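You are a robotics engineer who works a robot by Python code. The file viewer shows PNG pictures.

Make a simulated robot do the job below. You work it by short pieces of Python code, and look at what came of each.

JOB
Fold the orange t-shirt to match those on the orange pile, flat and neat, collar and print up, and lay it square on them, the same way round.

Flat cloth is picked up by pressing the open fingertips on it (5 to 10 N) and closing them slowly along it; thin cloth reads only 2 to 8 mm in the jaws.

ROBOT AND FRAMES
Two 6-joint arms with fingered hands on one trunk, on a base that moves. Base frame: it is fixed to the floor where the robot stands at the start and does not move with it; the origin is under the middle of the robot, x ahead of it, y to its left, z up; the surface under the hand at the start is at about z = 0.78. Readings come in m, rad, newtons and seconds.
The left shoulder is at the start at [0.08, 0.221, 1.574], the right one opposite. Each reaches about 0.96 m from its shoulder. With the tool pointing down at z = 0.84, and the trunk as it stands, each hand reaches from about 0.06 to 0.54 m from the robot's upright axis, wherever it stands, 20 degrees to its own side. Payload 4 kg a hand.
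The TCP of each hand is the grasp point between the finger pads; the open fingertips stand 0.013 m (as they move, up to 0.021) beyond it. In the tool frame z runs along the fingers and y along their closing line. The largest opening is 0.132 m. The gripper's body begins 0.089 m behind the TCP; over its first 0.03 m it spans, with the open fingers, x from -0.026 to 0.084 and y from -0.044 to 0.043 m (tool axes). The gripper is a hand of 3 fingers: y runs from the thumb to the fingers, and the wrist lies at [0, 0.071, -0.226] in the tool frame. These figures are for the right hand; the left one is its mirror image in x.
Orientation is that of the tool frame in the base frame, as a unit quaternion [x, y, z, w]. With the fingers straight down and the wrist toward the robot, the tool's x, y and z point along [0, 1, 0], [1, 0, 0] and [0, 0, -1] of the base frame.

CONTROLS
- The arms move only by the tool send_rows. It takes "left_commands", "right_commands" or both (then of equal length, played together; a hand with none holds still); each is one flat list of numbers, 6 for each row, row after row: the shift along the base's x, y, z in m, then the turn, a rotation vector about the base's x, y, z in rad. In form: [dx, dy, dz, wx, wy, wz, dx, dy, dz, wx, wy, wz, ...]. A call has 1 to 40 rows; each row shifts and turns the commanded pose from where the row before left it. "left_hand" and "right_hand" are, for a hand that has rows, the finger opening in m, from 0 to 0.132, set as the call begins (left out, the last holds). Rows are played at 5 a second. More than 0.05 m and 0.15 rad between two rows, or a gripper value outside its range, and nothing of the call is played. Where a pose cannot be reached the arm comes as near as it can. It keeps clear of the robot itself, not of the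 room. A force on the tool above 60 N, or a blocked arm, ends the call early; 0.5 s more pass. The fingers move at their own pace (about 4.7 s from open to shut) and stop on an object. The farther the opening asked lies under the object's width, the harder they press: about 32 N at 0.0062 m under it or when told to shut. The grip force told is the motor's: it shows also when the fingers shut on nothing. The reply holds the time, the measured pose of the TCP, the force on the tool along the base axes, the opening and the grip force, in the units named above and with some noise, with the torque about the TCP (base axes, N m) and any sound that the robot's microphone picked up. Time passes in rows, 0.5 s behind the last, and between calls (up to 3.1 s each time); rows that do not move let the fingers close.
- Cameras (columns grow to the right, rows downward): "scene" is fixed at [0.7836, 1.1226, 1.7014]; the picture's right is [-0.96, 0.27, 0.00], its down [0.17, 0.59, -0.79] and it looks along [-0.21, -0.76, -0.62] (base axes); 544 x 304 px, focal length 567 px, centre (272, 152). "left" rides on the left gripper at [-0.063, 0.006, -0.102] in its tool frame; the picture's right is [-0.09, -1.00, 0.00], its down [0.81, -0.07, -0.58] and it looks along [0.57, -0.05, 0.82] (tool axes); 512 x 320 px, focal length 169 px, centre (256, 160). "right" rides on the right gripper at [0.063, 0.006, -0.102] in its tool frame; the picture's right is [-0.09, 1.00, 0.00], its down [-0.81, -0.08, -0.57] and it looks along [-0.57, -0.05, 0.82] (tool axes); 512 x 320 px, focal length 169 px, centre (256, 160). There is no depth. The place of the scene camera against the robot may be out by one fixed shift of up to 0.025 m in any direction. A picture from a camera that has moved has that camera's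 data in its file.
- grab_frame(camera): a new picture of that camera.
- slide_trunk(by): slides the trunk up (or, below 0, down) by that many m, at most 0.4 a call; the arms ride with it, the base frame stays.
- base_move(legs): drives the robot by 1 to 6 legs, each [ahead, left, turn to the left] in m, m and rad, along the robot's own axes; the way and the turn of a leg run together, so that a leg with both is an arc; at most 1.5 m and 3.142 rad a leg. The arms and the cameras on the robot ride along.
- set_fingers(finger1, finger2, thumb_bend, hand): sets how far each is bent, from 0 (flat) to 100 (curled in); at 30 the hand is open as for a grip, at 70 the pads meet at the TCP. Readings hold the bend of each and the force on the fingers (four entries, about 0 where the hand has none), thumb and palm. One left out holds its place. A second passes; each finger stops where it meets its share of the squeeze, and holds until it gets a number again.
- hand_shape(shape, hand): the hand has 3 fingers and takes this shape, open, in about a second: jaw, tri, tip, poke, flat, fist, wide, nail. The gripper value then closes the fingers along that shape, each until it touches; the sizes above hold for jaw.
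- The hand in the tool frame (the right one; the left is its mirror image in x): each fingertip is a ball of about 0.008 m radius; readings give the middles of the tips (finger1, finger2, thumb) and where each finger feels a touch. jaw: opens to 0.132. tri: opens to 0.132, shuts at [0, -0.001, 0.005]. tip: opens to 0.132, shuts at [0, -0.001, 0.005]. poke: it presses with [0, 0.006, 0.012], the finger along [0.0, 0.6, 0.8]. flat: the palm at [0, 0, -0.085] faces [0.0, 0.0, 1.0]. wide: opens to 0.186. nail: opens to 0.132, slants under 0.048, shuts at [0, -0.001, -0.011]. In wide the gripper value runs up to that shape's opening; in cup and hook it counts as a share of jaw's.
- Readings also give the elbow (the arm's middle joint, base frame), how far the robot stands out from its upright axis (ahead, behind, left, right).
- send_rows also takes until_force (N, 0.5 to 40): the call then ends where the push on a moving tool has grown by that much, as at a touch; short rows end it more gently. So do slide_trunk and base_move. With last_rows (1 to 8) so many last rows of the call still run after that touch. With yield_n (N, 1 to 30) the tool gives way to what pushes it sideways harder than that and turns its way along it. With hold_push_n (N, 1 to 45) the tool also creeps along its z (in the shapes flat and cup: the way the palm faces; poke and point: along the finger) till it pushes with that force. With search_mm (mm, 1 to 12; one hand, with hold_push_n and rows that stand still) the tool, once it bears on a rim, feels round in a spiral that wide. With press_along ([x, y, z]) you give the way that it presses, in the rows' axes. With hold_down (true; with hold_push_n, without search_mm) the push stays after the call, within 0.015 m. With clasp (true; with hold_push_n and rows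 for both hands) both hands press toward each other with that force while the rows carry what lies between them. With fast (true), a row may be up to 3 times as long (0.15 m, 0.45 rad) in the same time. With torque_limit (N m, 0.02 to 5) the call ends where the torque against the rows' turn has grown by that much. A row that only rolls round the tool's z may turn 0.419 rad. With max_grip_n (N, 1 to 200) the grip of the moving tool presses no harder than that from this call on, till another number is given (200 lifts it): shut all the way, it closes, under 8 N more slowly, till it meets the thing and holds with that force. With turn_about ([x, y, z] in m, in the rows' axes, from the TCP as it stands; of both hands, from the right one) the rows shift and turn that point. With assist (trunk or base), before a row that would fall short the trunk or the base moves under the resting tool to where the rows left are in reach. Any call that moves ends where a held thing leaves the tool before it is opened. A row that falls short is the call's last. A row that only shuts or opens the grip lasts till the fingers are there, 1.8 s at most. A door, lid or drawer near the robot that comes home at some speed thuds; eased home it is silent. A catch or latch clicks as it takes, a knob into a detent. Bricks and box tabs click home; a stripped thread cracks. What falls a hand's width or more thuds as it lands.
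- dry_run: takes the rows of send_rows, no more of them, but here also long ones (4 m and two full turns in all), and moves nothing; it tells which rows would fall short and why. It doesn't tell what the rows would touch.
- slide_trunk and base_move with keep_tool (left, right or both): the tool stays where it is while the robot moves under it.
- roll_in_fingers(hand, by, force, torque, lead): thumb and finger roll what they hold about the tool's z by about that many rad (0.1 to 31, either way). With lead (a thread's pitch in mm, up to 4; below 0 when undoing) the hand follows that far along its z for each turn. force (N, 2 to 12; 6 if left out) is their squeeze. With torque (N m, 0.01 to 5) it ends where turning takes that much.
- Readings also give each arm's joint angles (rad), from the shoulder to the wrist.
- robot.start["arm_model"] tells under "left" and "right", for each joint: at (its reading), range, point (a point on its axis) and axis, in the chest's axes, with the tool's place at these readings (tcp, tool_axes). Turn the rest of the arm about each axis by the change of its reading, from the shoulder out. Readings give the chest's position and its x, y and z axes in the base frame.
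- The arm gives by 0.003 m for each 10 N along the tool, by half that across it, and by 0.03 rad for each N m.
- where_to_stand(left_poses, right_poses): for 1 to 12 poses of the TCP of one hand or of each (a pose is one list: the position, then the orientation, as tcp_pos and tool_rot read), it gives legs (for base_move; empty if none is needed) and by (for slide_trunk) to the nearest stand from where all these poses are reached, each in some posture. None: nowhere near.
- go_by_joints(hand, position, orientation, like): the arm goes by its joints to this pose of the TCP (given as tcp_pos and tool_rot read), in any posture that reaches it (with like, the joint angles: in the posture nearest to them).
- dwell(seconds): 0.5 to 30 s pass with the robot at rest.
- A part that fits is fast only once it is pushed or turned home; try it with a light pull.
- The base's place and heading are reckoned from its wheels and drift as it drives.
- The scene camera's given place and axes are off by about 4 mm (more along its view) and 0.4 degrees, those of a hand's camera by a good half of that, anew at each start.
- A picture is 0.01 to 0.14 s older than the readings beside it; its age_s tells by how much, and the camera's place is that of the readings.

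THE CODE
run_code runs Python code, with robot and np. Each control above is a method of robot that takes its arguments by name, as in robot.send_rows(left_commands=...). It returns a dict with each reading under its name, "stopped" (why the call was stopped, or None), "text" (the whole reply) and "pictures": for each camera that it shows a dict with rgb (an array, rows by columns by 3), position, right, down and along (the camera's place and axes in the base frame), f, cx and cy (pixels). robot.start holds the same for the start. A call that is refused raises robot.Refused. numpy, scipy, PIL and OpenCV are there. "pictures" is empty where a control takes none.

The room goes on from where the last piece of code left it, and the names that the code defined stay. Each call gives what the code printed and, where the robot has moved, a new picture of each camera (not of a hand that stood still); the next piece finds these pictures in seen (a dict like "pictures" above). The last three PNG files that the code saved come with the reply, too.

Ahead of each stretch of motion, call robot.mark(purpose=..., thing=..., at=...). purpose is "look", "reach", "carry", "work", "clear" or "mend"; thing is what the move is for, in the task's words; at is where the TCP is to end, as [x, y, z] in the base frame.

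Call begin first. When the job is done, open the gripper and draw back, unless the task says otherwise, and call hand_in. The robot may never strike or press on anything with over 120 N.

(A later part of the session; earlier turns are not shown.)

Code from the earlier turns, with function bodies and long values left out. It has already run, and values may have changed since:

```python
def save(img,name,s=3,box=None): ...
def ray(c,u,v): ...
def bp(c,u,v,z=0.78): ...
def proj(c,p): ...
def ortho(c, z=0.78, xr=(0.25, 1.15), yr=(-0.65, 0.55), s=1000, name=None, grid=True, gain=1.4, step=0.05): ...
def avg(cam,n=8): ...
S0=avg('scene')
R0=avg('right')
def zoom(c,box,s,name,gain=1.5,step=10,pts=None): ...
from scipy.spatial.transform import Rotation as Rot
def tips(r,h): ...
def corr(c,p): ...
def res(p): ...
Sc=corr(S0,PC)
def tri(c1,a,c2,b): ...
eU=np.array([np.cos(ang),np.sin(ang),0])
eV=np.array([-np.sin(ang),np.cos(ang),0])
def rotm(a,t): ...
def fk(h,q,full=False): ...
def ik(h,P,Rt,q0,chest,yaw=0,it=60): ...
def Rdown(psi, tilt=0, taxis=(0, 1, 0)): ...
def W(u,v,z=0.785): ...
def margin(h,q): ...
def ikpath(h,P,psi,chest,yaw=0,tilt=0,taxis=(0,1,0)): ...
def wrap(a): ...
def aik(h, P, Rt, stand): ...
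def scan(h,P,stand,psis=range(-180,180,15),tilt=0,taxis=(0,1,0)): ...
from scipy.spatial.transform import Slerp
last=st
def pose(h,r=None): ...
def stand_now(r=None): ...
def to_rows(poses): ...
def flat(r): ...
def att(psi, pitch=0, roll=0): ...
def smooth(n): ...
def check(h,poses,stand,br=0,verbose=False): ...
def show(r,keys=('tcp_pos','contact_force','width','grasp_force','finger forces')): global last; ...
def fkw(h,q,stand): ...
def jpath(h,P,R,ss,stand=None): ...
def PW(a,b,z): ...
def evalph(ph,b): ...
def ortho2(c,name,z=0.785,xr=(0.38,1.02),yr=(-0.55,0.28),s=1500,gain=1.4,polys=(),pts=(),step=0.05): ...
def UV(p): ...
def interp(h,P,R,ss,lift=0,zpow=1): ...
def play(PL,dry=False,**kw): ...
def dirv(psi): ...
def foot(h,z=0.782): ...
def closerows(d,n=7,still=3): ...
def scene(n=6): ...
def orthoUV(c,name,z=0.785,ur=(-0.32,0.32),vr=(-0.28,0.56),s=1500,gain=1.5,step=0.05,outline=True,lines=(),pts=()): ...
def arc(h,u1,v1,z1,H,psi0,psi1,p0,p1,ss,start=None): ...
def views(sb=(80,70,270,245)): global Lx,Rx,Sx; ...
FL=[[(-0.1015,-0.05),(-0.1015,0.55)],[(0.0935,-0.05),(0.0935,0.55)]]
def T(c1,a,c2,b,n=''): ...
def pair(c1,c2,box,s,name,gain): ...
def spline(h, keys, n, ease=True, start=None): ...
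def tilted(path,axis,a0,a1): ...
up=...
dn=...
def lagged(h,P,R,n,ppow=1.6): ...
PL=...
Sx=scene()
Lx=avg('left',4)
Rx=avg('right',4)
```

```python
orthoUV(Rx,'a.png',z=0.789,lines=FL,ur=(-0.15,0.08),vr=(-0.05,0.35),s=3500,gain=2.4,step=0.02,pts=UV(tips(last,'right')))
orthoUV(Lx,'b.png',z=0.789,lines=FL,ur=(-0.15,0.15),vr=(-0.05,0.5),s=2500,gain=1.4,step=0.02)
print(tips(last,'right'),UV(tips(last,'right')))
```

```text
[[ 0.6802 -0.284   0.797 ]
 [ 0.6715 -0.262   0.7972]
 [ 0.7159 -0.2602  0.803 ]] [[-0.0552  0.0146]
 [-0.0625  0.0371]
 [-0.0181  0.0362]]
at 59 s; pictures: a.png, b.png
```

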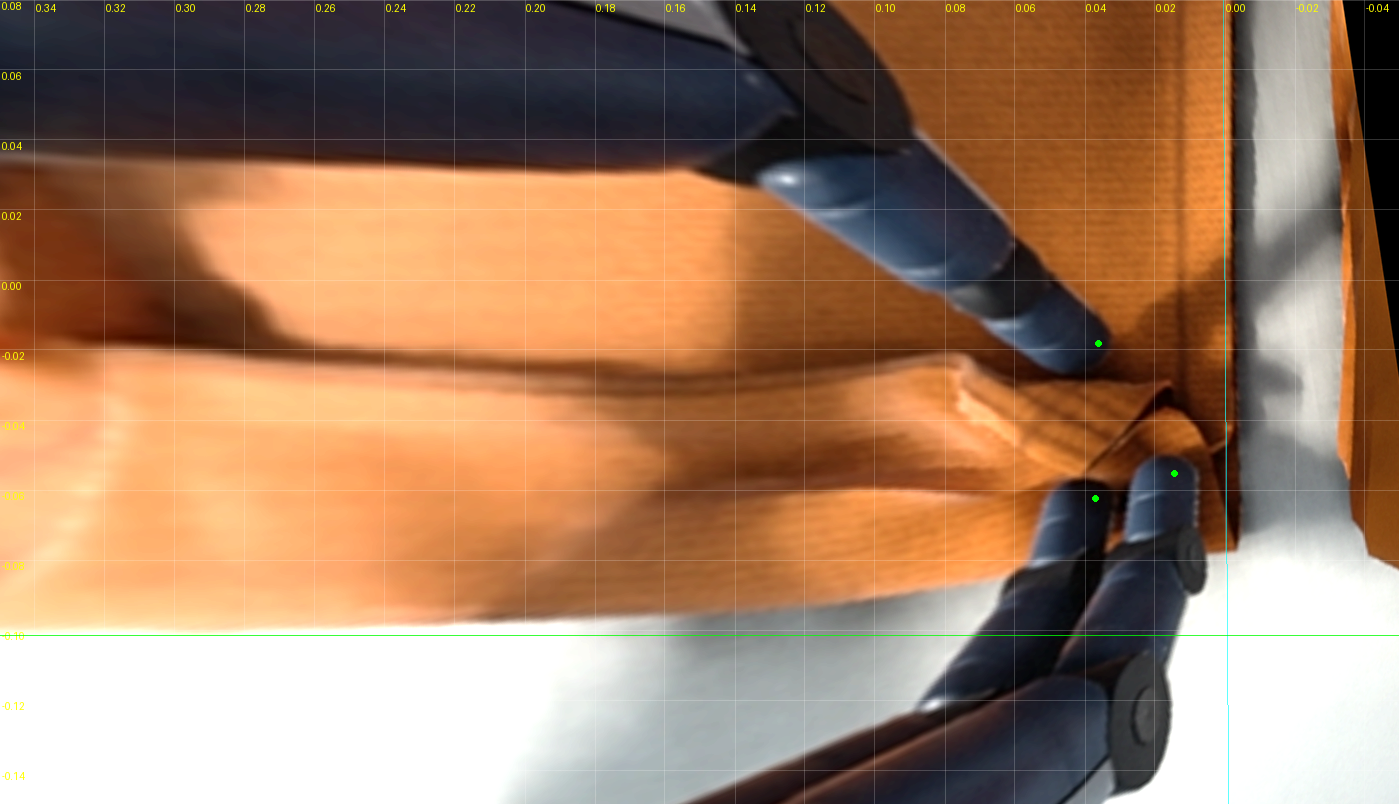

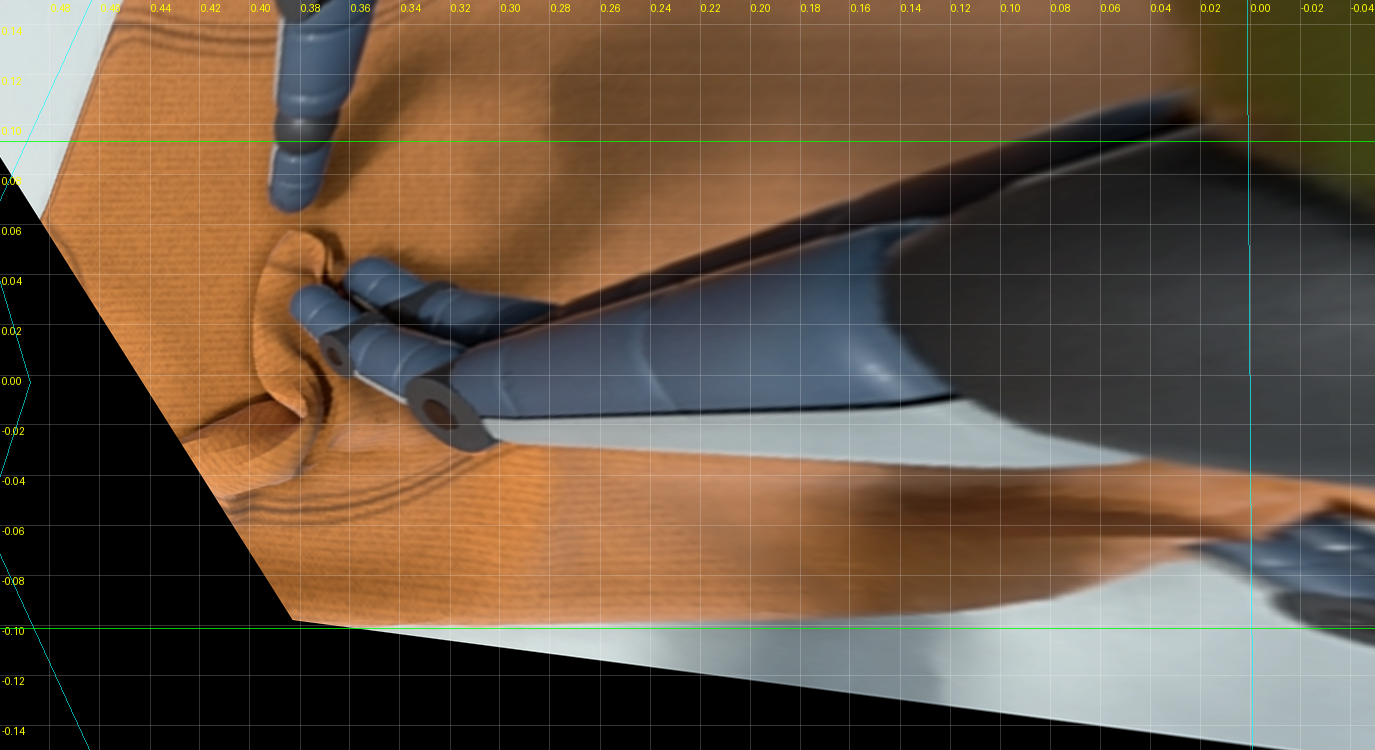

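```python
def tcp_for(tipmid,R,gap,side='f'):
    loc=np.array([0,gap/2+0.008,0.005]) if side=='f' else np.array([0,-gap/2-0.008,0.0035])
    return np.array(tipmid)-R@loc
n=9
Rr=att(-162,-12)
p0,R0_=pose('right'); f0=tips(last,'right')[:2].mean(0)
path=[(p0,R0_)]
for i in range(1,n+1):
    s=i/n; g=min(0.04,0.0258+0.0056*i); R=att(-162,-6-6*min(1,s*2))
    tip=f0-eU*0.036*max(0,(i-1)/(n-1)); tip[2]=f0[2]-0.0027*min(1,i/2)
    path.append((tcp_for(tip,R,g),R))
PL={'right':path,'left':spline('left',[(0,0,0,0,-150,-3,0),(0.35,0.060,0.381,0.805,-151,-3,0),(1,0.10,0.38,0.85,-156,0,0)],n,ease=False)}
for h in PL: check(h,PL[h],stand_now())
r=play(PL,right_hand=0.04)
Sx=scene();Lx=avg('left',4);Rx=avg('right',4)
orthoUV(Rx,'a.png',z=0.789,lines=FL,ur=(-0.15,0.08),vr=(-0.05,0.35),s=3500,gain=2.4,step=0.02,pts=UV(tips(last,'right')))
orthoUV(Lx,'b.png',z=0.789,lines=FL,ur=(-0.15,0.3),vr=(-0.05,0.52),s=2000,gain=1.4,step=0.02)
zoom(Rx,(170,70,340,250),6,'c.png',step=0,gain=2.6)
```

```text
right margins 0.30 0.31 0.33 0.35 0.37 0.38 0.38 0.39 0.39 0.39 | max step 0.03 | max D 0.511 | min elbow z 1.02
left margins 0.76 0.75 0.74 0.73 0.71 0.69 0.65 0.61 0.56 0.51 | max step 0.05 | max D 0.525 | min elbow z 1.02
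t 61.1 stopped: None | base [0.2243, -0.0563, -0.193] chest [0.2245, -0.0567, 1.4003]
   left tcp_pos=[0.8122, 0.0906, 0.8495] contact_force=[0.0, 0.1, -0.7] width=0.0246 grasp_force=0.0 finger forces=[0.1, 0.0, 0.1, 0.0, 0.0, 0.0]
   right tcp_pos=[0.6651, -0.2674, 0.8056] contact_force=[-0.4, -0.8, -1.1] width=0.0407 grasp_force=0.2 finger forces=[0.0, 0.0, 0.0, 0.1, 0.0, 0.1]
at 61 s; pictures: scene, right, left, a.png, b.png, c.png
```

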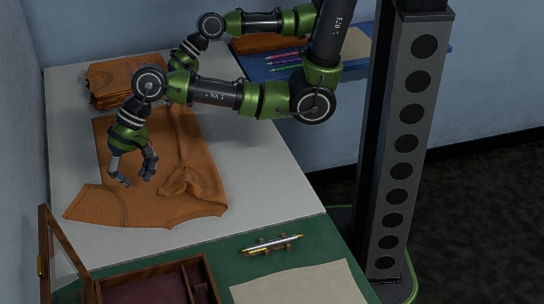

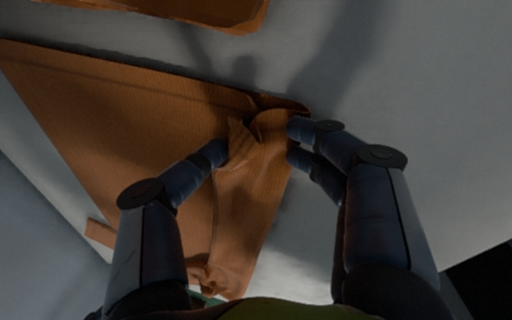

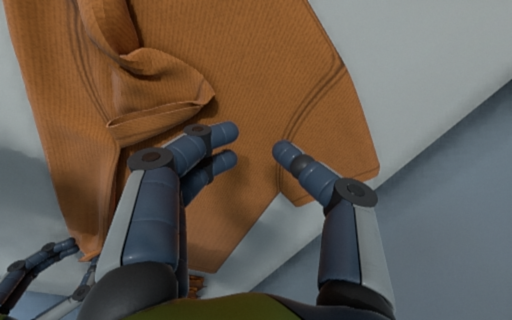

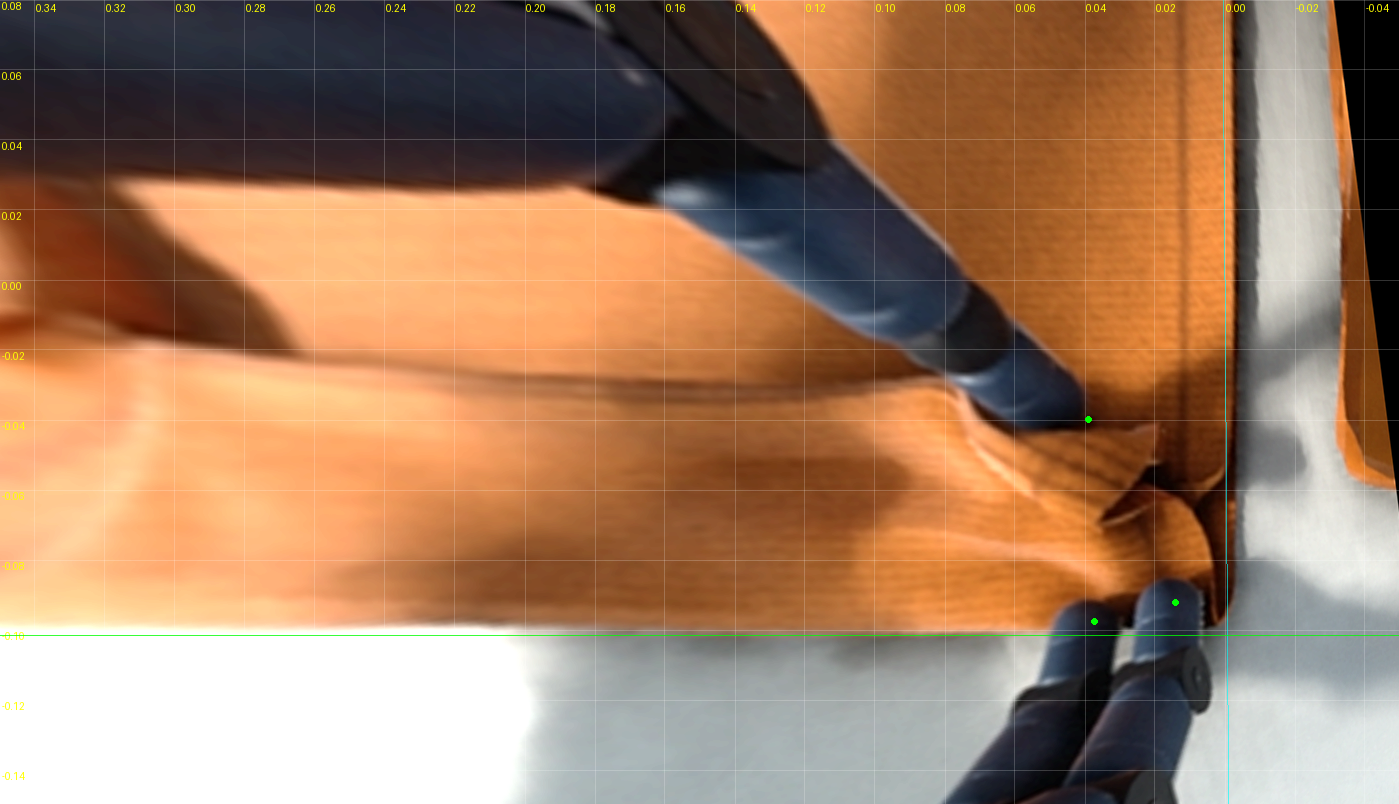

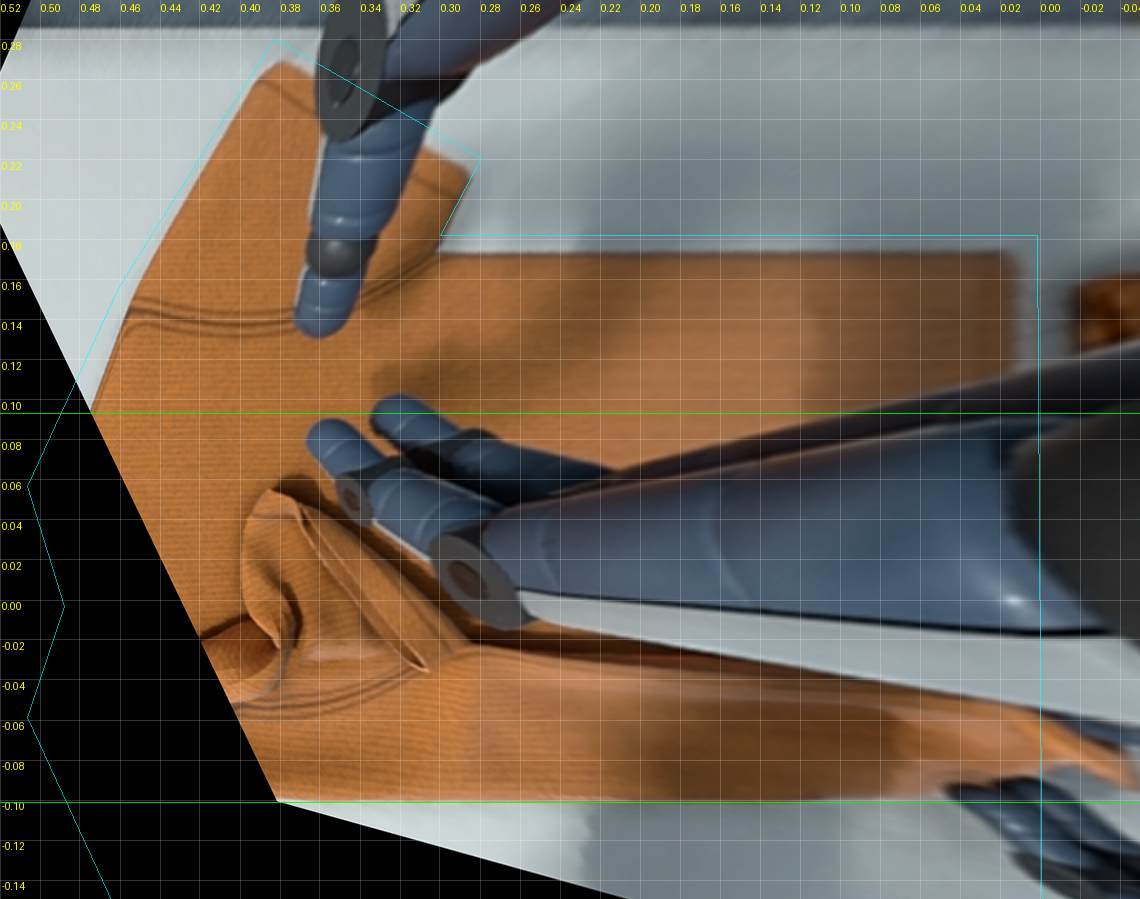

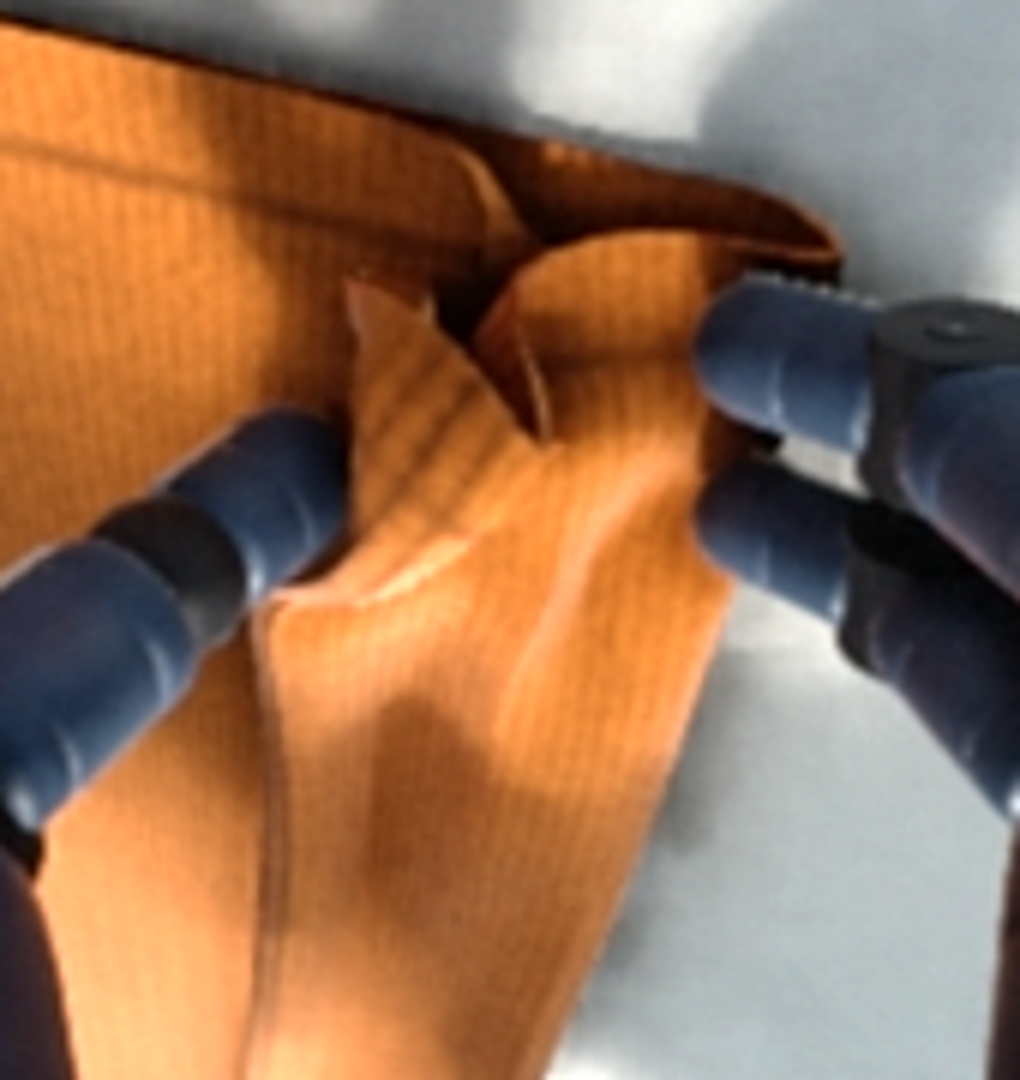

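```python
zoom(S0,(0,0,100,130),7,'a.png',gain=2.2)
zoom(R0,(400,110,512,300),5,'b.png',gain=2.2)
pts=[last['left_tcp_pos']+pose('left')[1]@np.array([0,y,z]) for y in (0,-0.05,-0.06,-0.07) for z in (-0.03,-0.05,-0.1)]
zoom(Sx,(90,60,250,235),6,'c.png',gain=1.8,pts=pts,step=0)
```

```text
at 61 s; pictures: a.png, b.png, c.png
```

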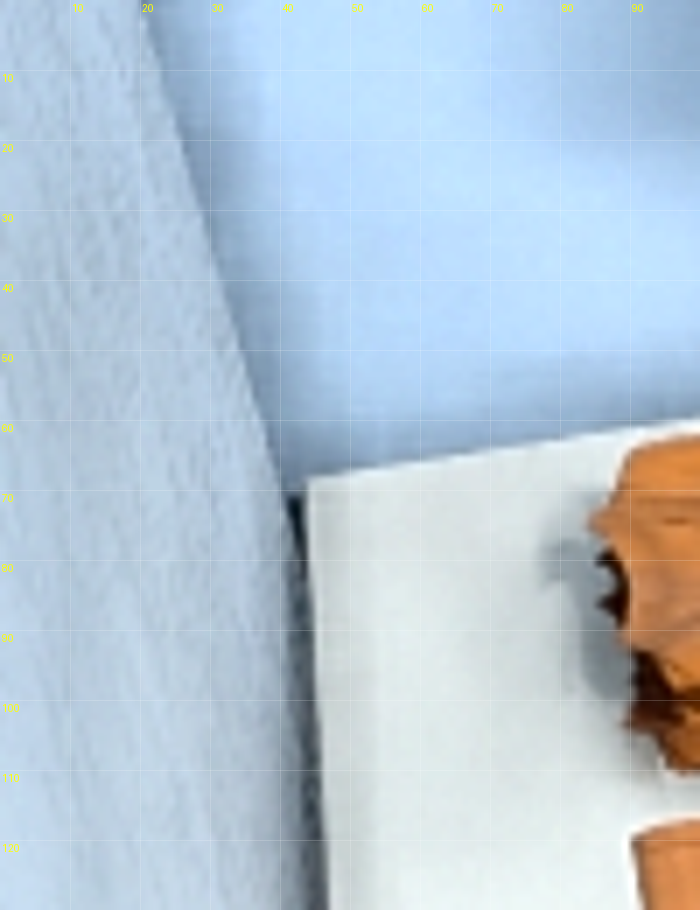

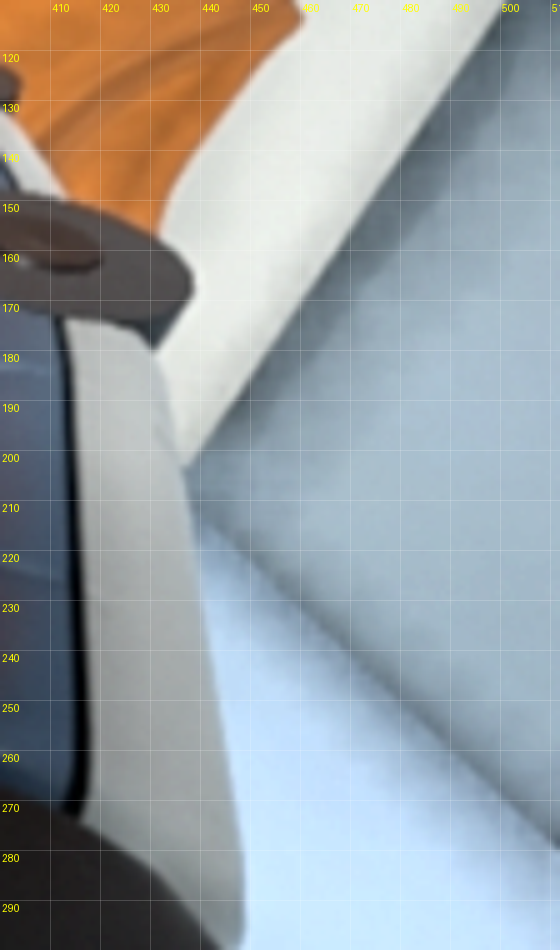

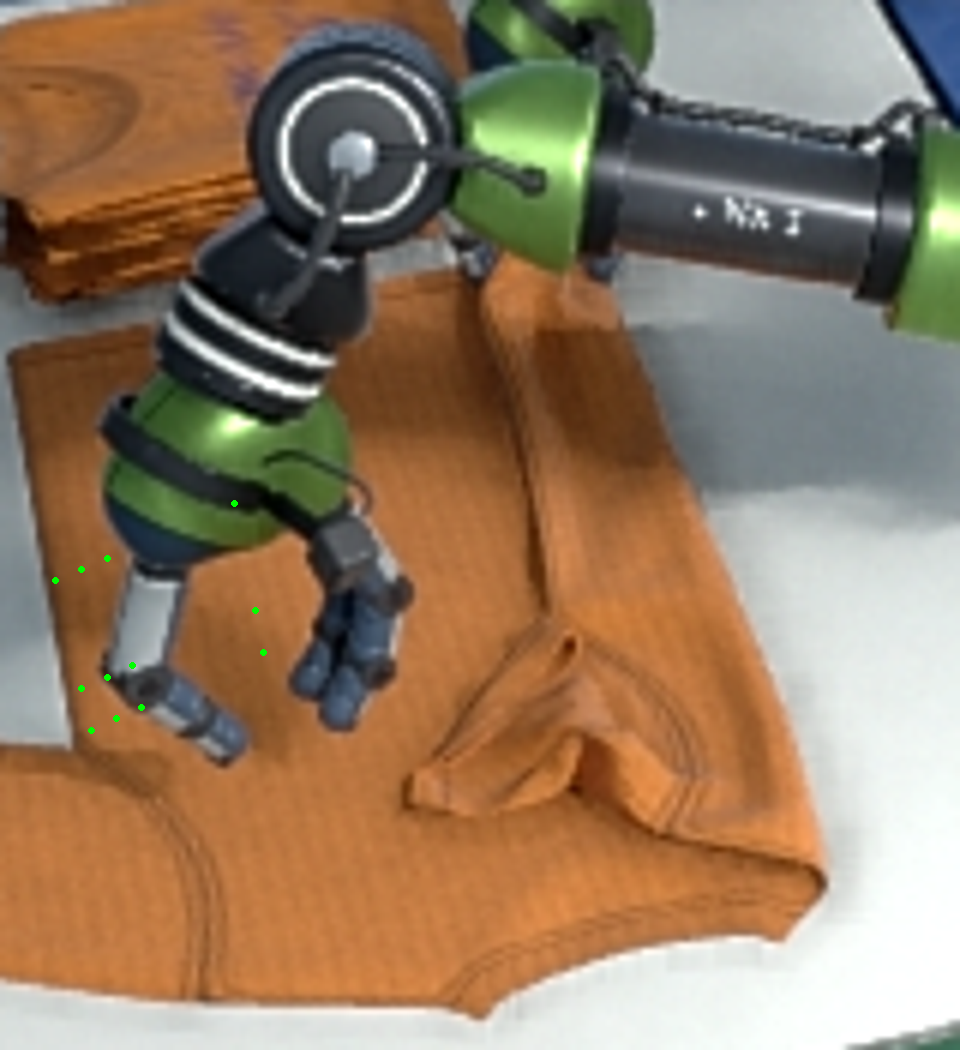

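```python
def vline(c,uvs):
    return [ray(c,*uv)[:2]/np.linalg.norm(ray(c,*uv)[:2]) for uv in uvs]
a=vline(Sc,[(20,0),(31,35),(39.5,63)]);b=vline(R0,[(440,213),(480,250),(512,279)])
print(a,b)
for d1 in a:
    for d2 in b[::2]:
        t=np.linalg.solve(np.stack([d1,-d2],1),R0['position'][:2]-Sc['position'][:2]);p=Sc['position'][:2]+t[0]*d1
        print(p,UV(np.r_[p,0.78]))
print('table corner',UV(bp(Sx,43.8,68.5,0.782)),UV(bp(Sx,46.8,130,0.782)))
zoom(Lx,(40,215,130,290),12,'a.png',gain=1.6,pts=[W(-0.05,0.02,z) for z in (0.783,0.793,0.803,0.813)])
```

```text
[array([ 0.1667, -0.986 ]), array([ 0.1653, -0.9862]), array([ 0.1646, -0.9864])] [array([ 0.735 , -0.6781]), array([ 0.7357, -0.6774]), array([ 0.7369, -0.676 ])]
[ 1.0761 -0.6536] [ 0.3175 -0.3785]
[ 1.0756 -0.6509] [ 0.3172 -0.3757]
[ 1.073  -0.6507] [ 0.3145 -0.3754]
[ 1.0725 -0.648 ] [ 0.3142 -0.3726]
[ 1.0713 -0.6492] [ 0.313  -0.3738]
[ 1.0709 -0.6465] [ 0.3127 -0.3711]
table corner [ 0.2985 -0.3418] [0.299  0.0136]
at 61 s; pictures: a.png
```

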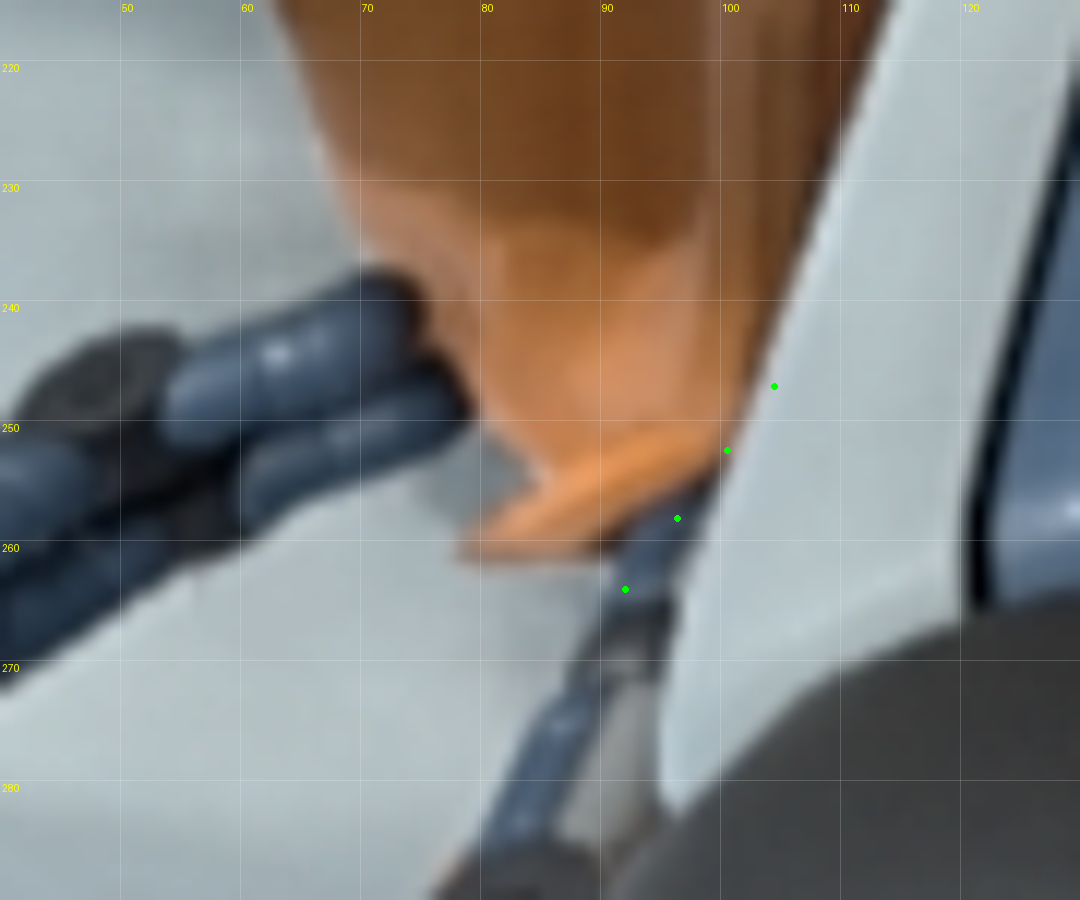

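```python
gL=0.026;gR=0.025;psiL=-160;psiR=-163
TLp=W(0.263,0.379,0.809)+dirv(psiL)*(gL/2+0.008);TRp=W(0.176,0.032,0.809)+dirv(psiR)*(gR/2+0.008)
ul,vl=UV(TLp);ur_,vr_=UV(TRp);print(ul,vl,ur_,vr_)
robot.mark(purpose='reach',thing='orange t-shirt, far sleeve and hem corner',at=[float(TLp[0]),float(TLp[1]),0.796])
n=16
PL={'left':spline('left',[(0,0,0,0,-156,0,0),(0.6,0.205,0.376,0.842,-159,1,0),(1,ul,vl,0.809,psiL,1.5,0)],n),
    'right':spline('right',[(0,0,0,0,-162,-12,0),(0.15,-0.072,0.033,0.822,-162,-12,0),(0.5,0.005,0.036,0.821,-162,-10,0),(0.8,0.11,0.03,0.824,-163,-2,0),(1,ur_,vr_,0.809,psiR,1.0,0)],n,ease=False)}
for h in PL: check(h,PL[h],stand_now())
r=play(PL,left_hand=gL,right_hand=gR)
Sx=scene();Lx=avg('left',4);Rx=avg('right',4)
zoom(Lx,(160,60,380,220),5,'a.png',pts=foot('left',0.783),step=0,gain=1.3)
zoom(Rx,(160,60,512,260),4,'b.png',pts=foot('right',0.783),step=0,gain=2.2)
orthoUV(Sx,'c.png',z=0.787,lines=FL,ur=(-0.2,0.3),vr=(-0.1,0.56),s=1800)
```

```text
0.24286574599773517 0.373032436362109 0.15606718730690433 0.0272111610862376
left margins 0.51 0.50 0.49 0.49 0.48 0.47 0.46 0.45 0.45 0.45 0.45 0.45 0.45 0.46 0.47 0.47 0.48 | max step 0.05 | max D 0.661 | min elbow z 1.03
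right margins 0.38 0.38 0.37 0.36 0.35 0.34 0.32 0.31 0.30 0.28 0.26 0.24 0.22 0.22 0.22 0.23 0.24 | max step 0.11 | max D 0.670 | min elbow z 1.02
t 63.3 stopped: stopped in row 9 (right hand): the held thing left the tool; the commanded pose is now the measured one | base [0.2243, -0.0563, -0.193] chest [0.2262, -0.0566, 1.4003]
   left tcp_pos=[0.9084, 0.0928, 0.8432] contact_force=[-0.3, 0.6, -0.5] width=0.0258 grasp_force=0.0 finger forces=[0.2, 0.0, 0.0, 0.1, 0.0, 0.0]
   right tcp_pos=[0.7444, -0.2587, 0.8208] contact_force=[-0.4, -0.3, -0.7] width=0.0244 grasp_force=0.0 finger forces=[0.0, 0.1, 0.0, 0.1, 0.0, 0.0]
at 63 s; pictures: scene, right, left, a.png, b.png, c.png
```

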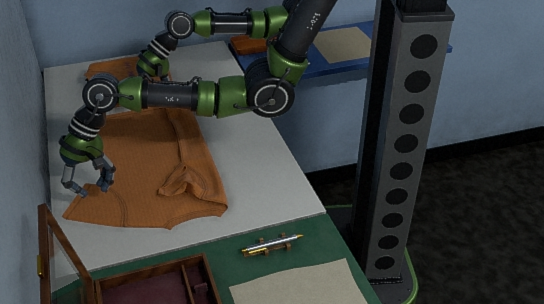

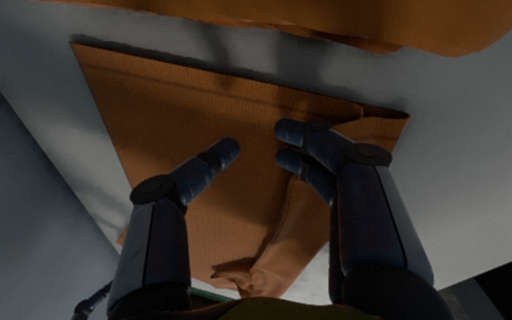

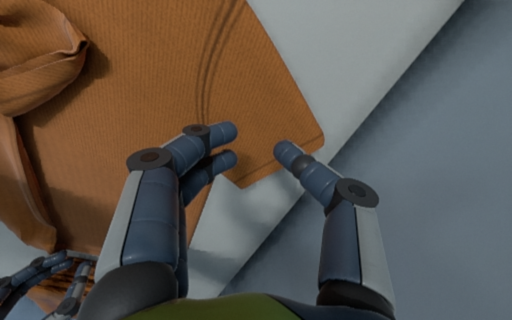

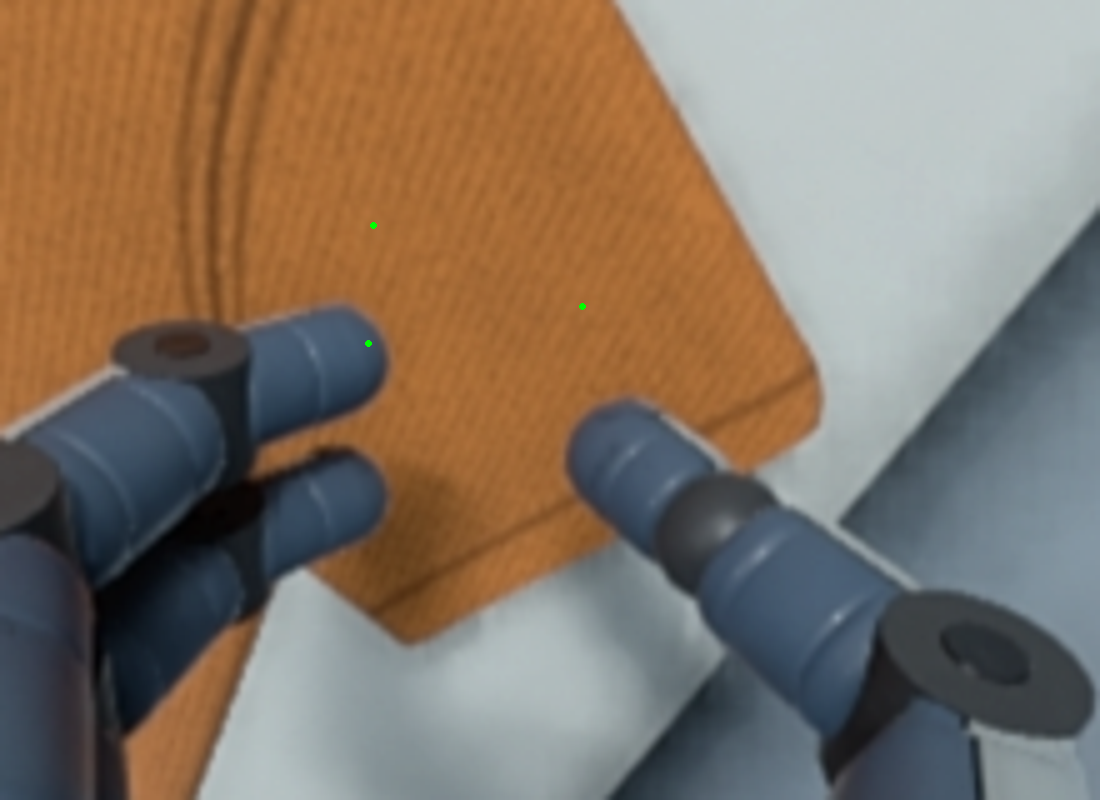

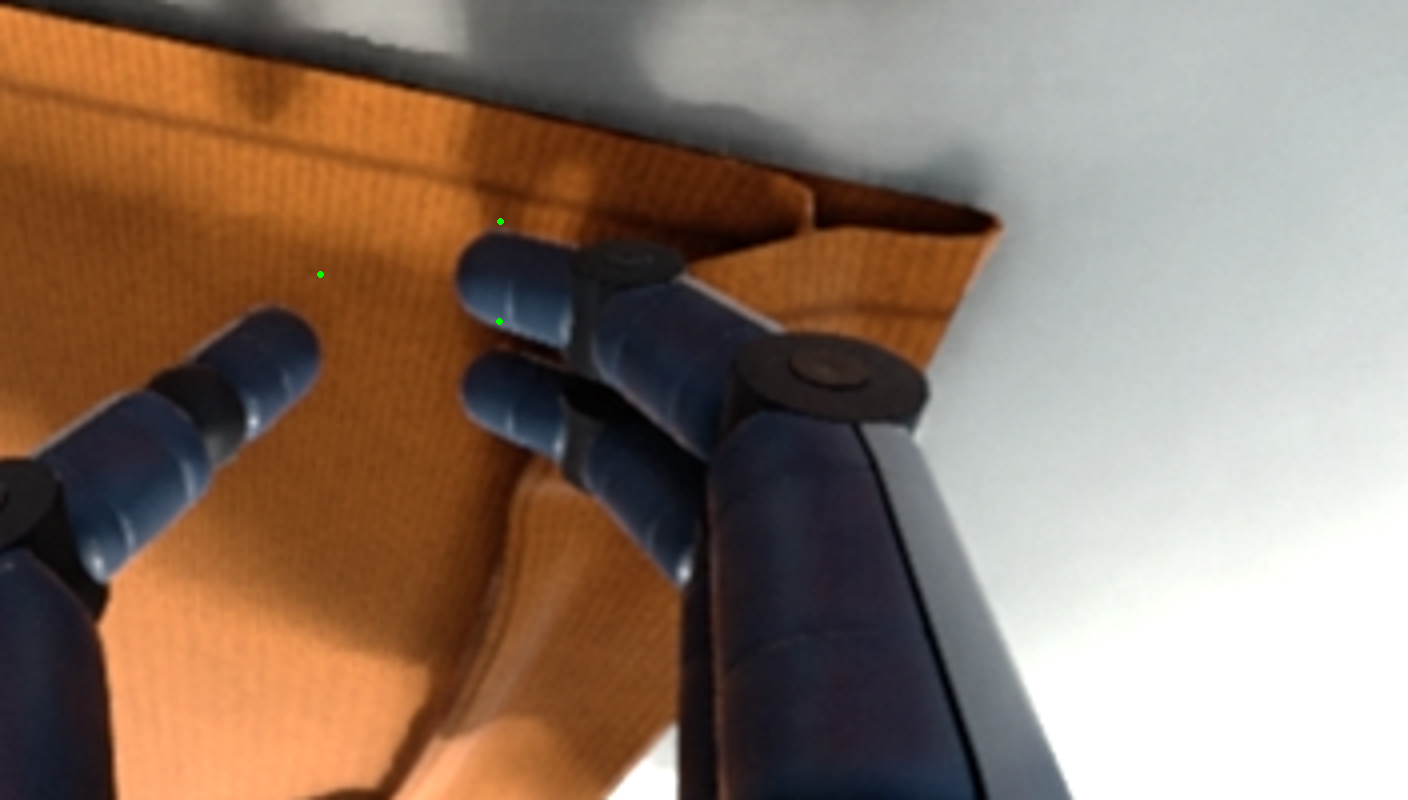

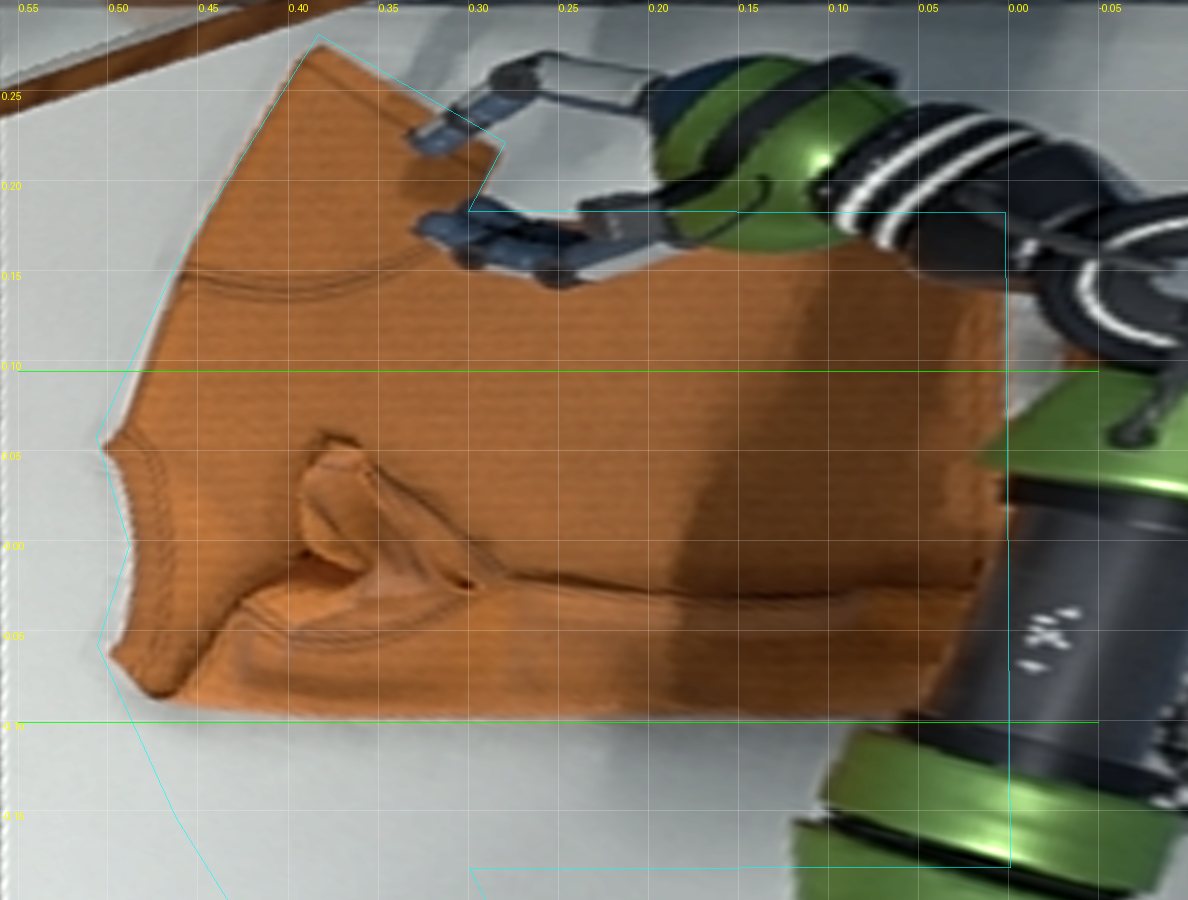

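```python
n=8
PL={'left':interp('left',TLp,att(psiL,1.5),smooth(n),zpow=1.6),'right':interp('right',TRp,att(psiR,1.0),smooth(n),zpow=2.5)}
for h in PL: check(h,PL[h],stand_now())
r=play(PL)
Sx=scene();Lx=avg('left',4);Rx=avg('right',4)
zoom(Lx,(160,60,380,220),5,'a.png',pts=foot('left',0.783),step=0,gain=1.3)
zoom(Rx,(160,60,512,260),4,'b.png',pts=foot('right',0.783),step=0,gain=2.2)
orthoUV(Rx,'c.png',z=0.786,lines=FL,ur=(-0.15,0.25),vr=(-0.1,0.4),s=2200,gain=2)
print(tips(r,'left'),tips(r,'right'))
```

```text
left margins 0.46 0.45 0.45 0.45 0.46 0.46 0.47 0.47 0.48 | max step 0.06 | max D 0.661 | min elbow z 1.06
right margins 0.30 0.29 0.27 0.26 0.25 0.24 0.24 0.24 0.24 | max step 0.12 | max D 0.670 | min elbow z 1.02
t 65.4 stopped: None | base [0.2243, -0.0563, -0.193] chest [0.2268, -0.0566, 1.4003]
   left tcp_pos=[0.9558, 0.0926, 0.8097] contact_force=[-1.3, -0.7, 0.3] width=0.0258 grasp_force=0.0 finger forces=[0.0, 0.1, 0.1, 0.0, 0.0, 0.0]
   right tcp_pos=[0.89, -0.2589, 0.8093] contact_force=[0.0, -0.1, 0.1] width=0.0246 grasp_force=0.0 finger forces=[0.0, 0.0, 0.1, 0.1, 0.0, 0.1]
[[0.9316 0.0968 0.8058]
 [0.9393 0.0737 0.8054]
 [0.9754 0.0998 0.8058]] [[ 0.8743 -0.2759  0.8045]
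 [ 0.8675 -0.2533  0.8049]
 [ 0.9107 -0.2525  0.8054]]
at 65 s; pictures: scene, right, left, a.png, b.png, c.png
```

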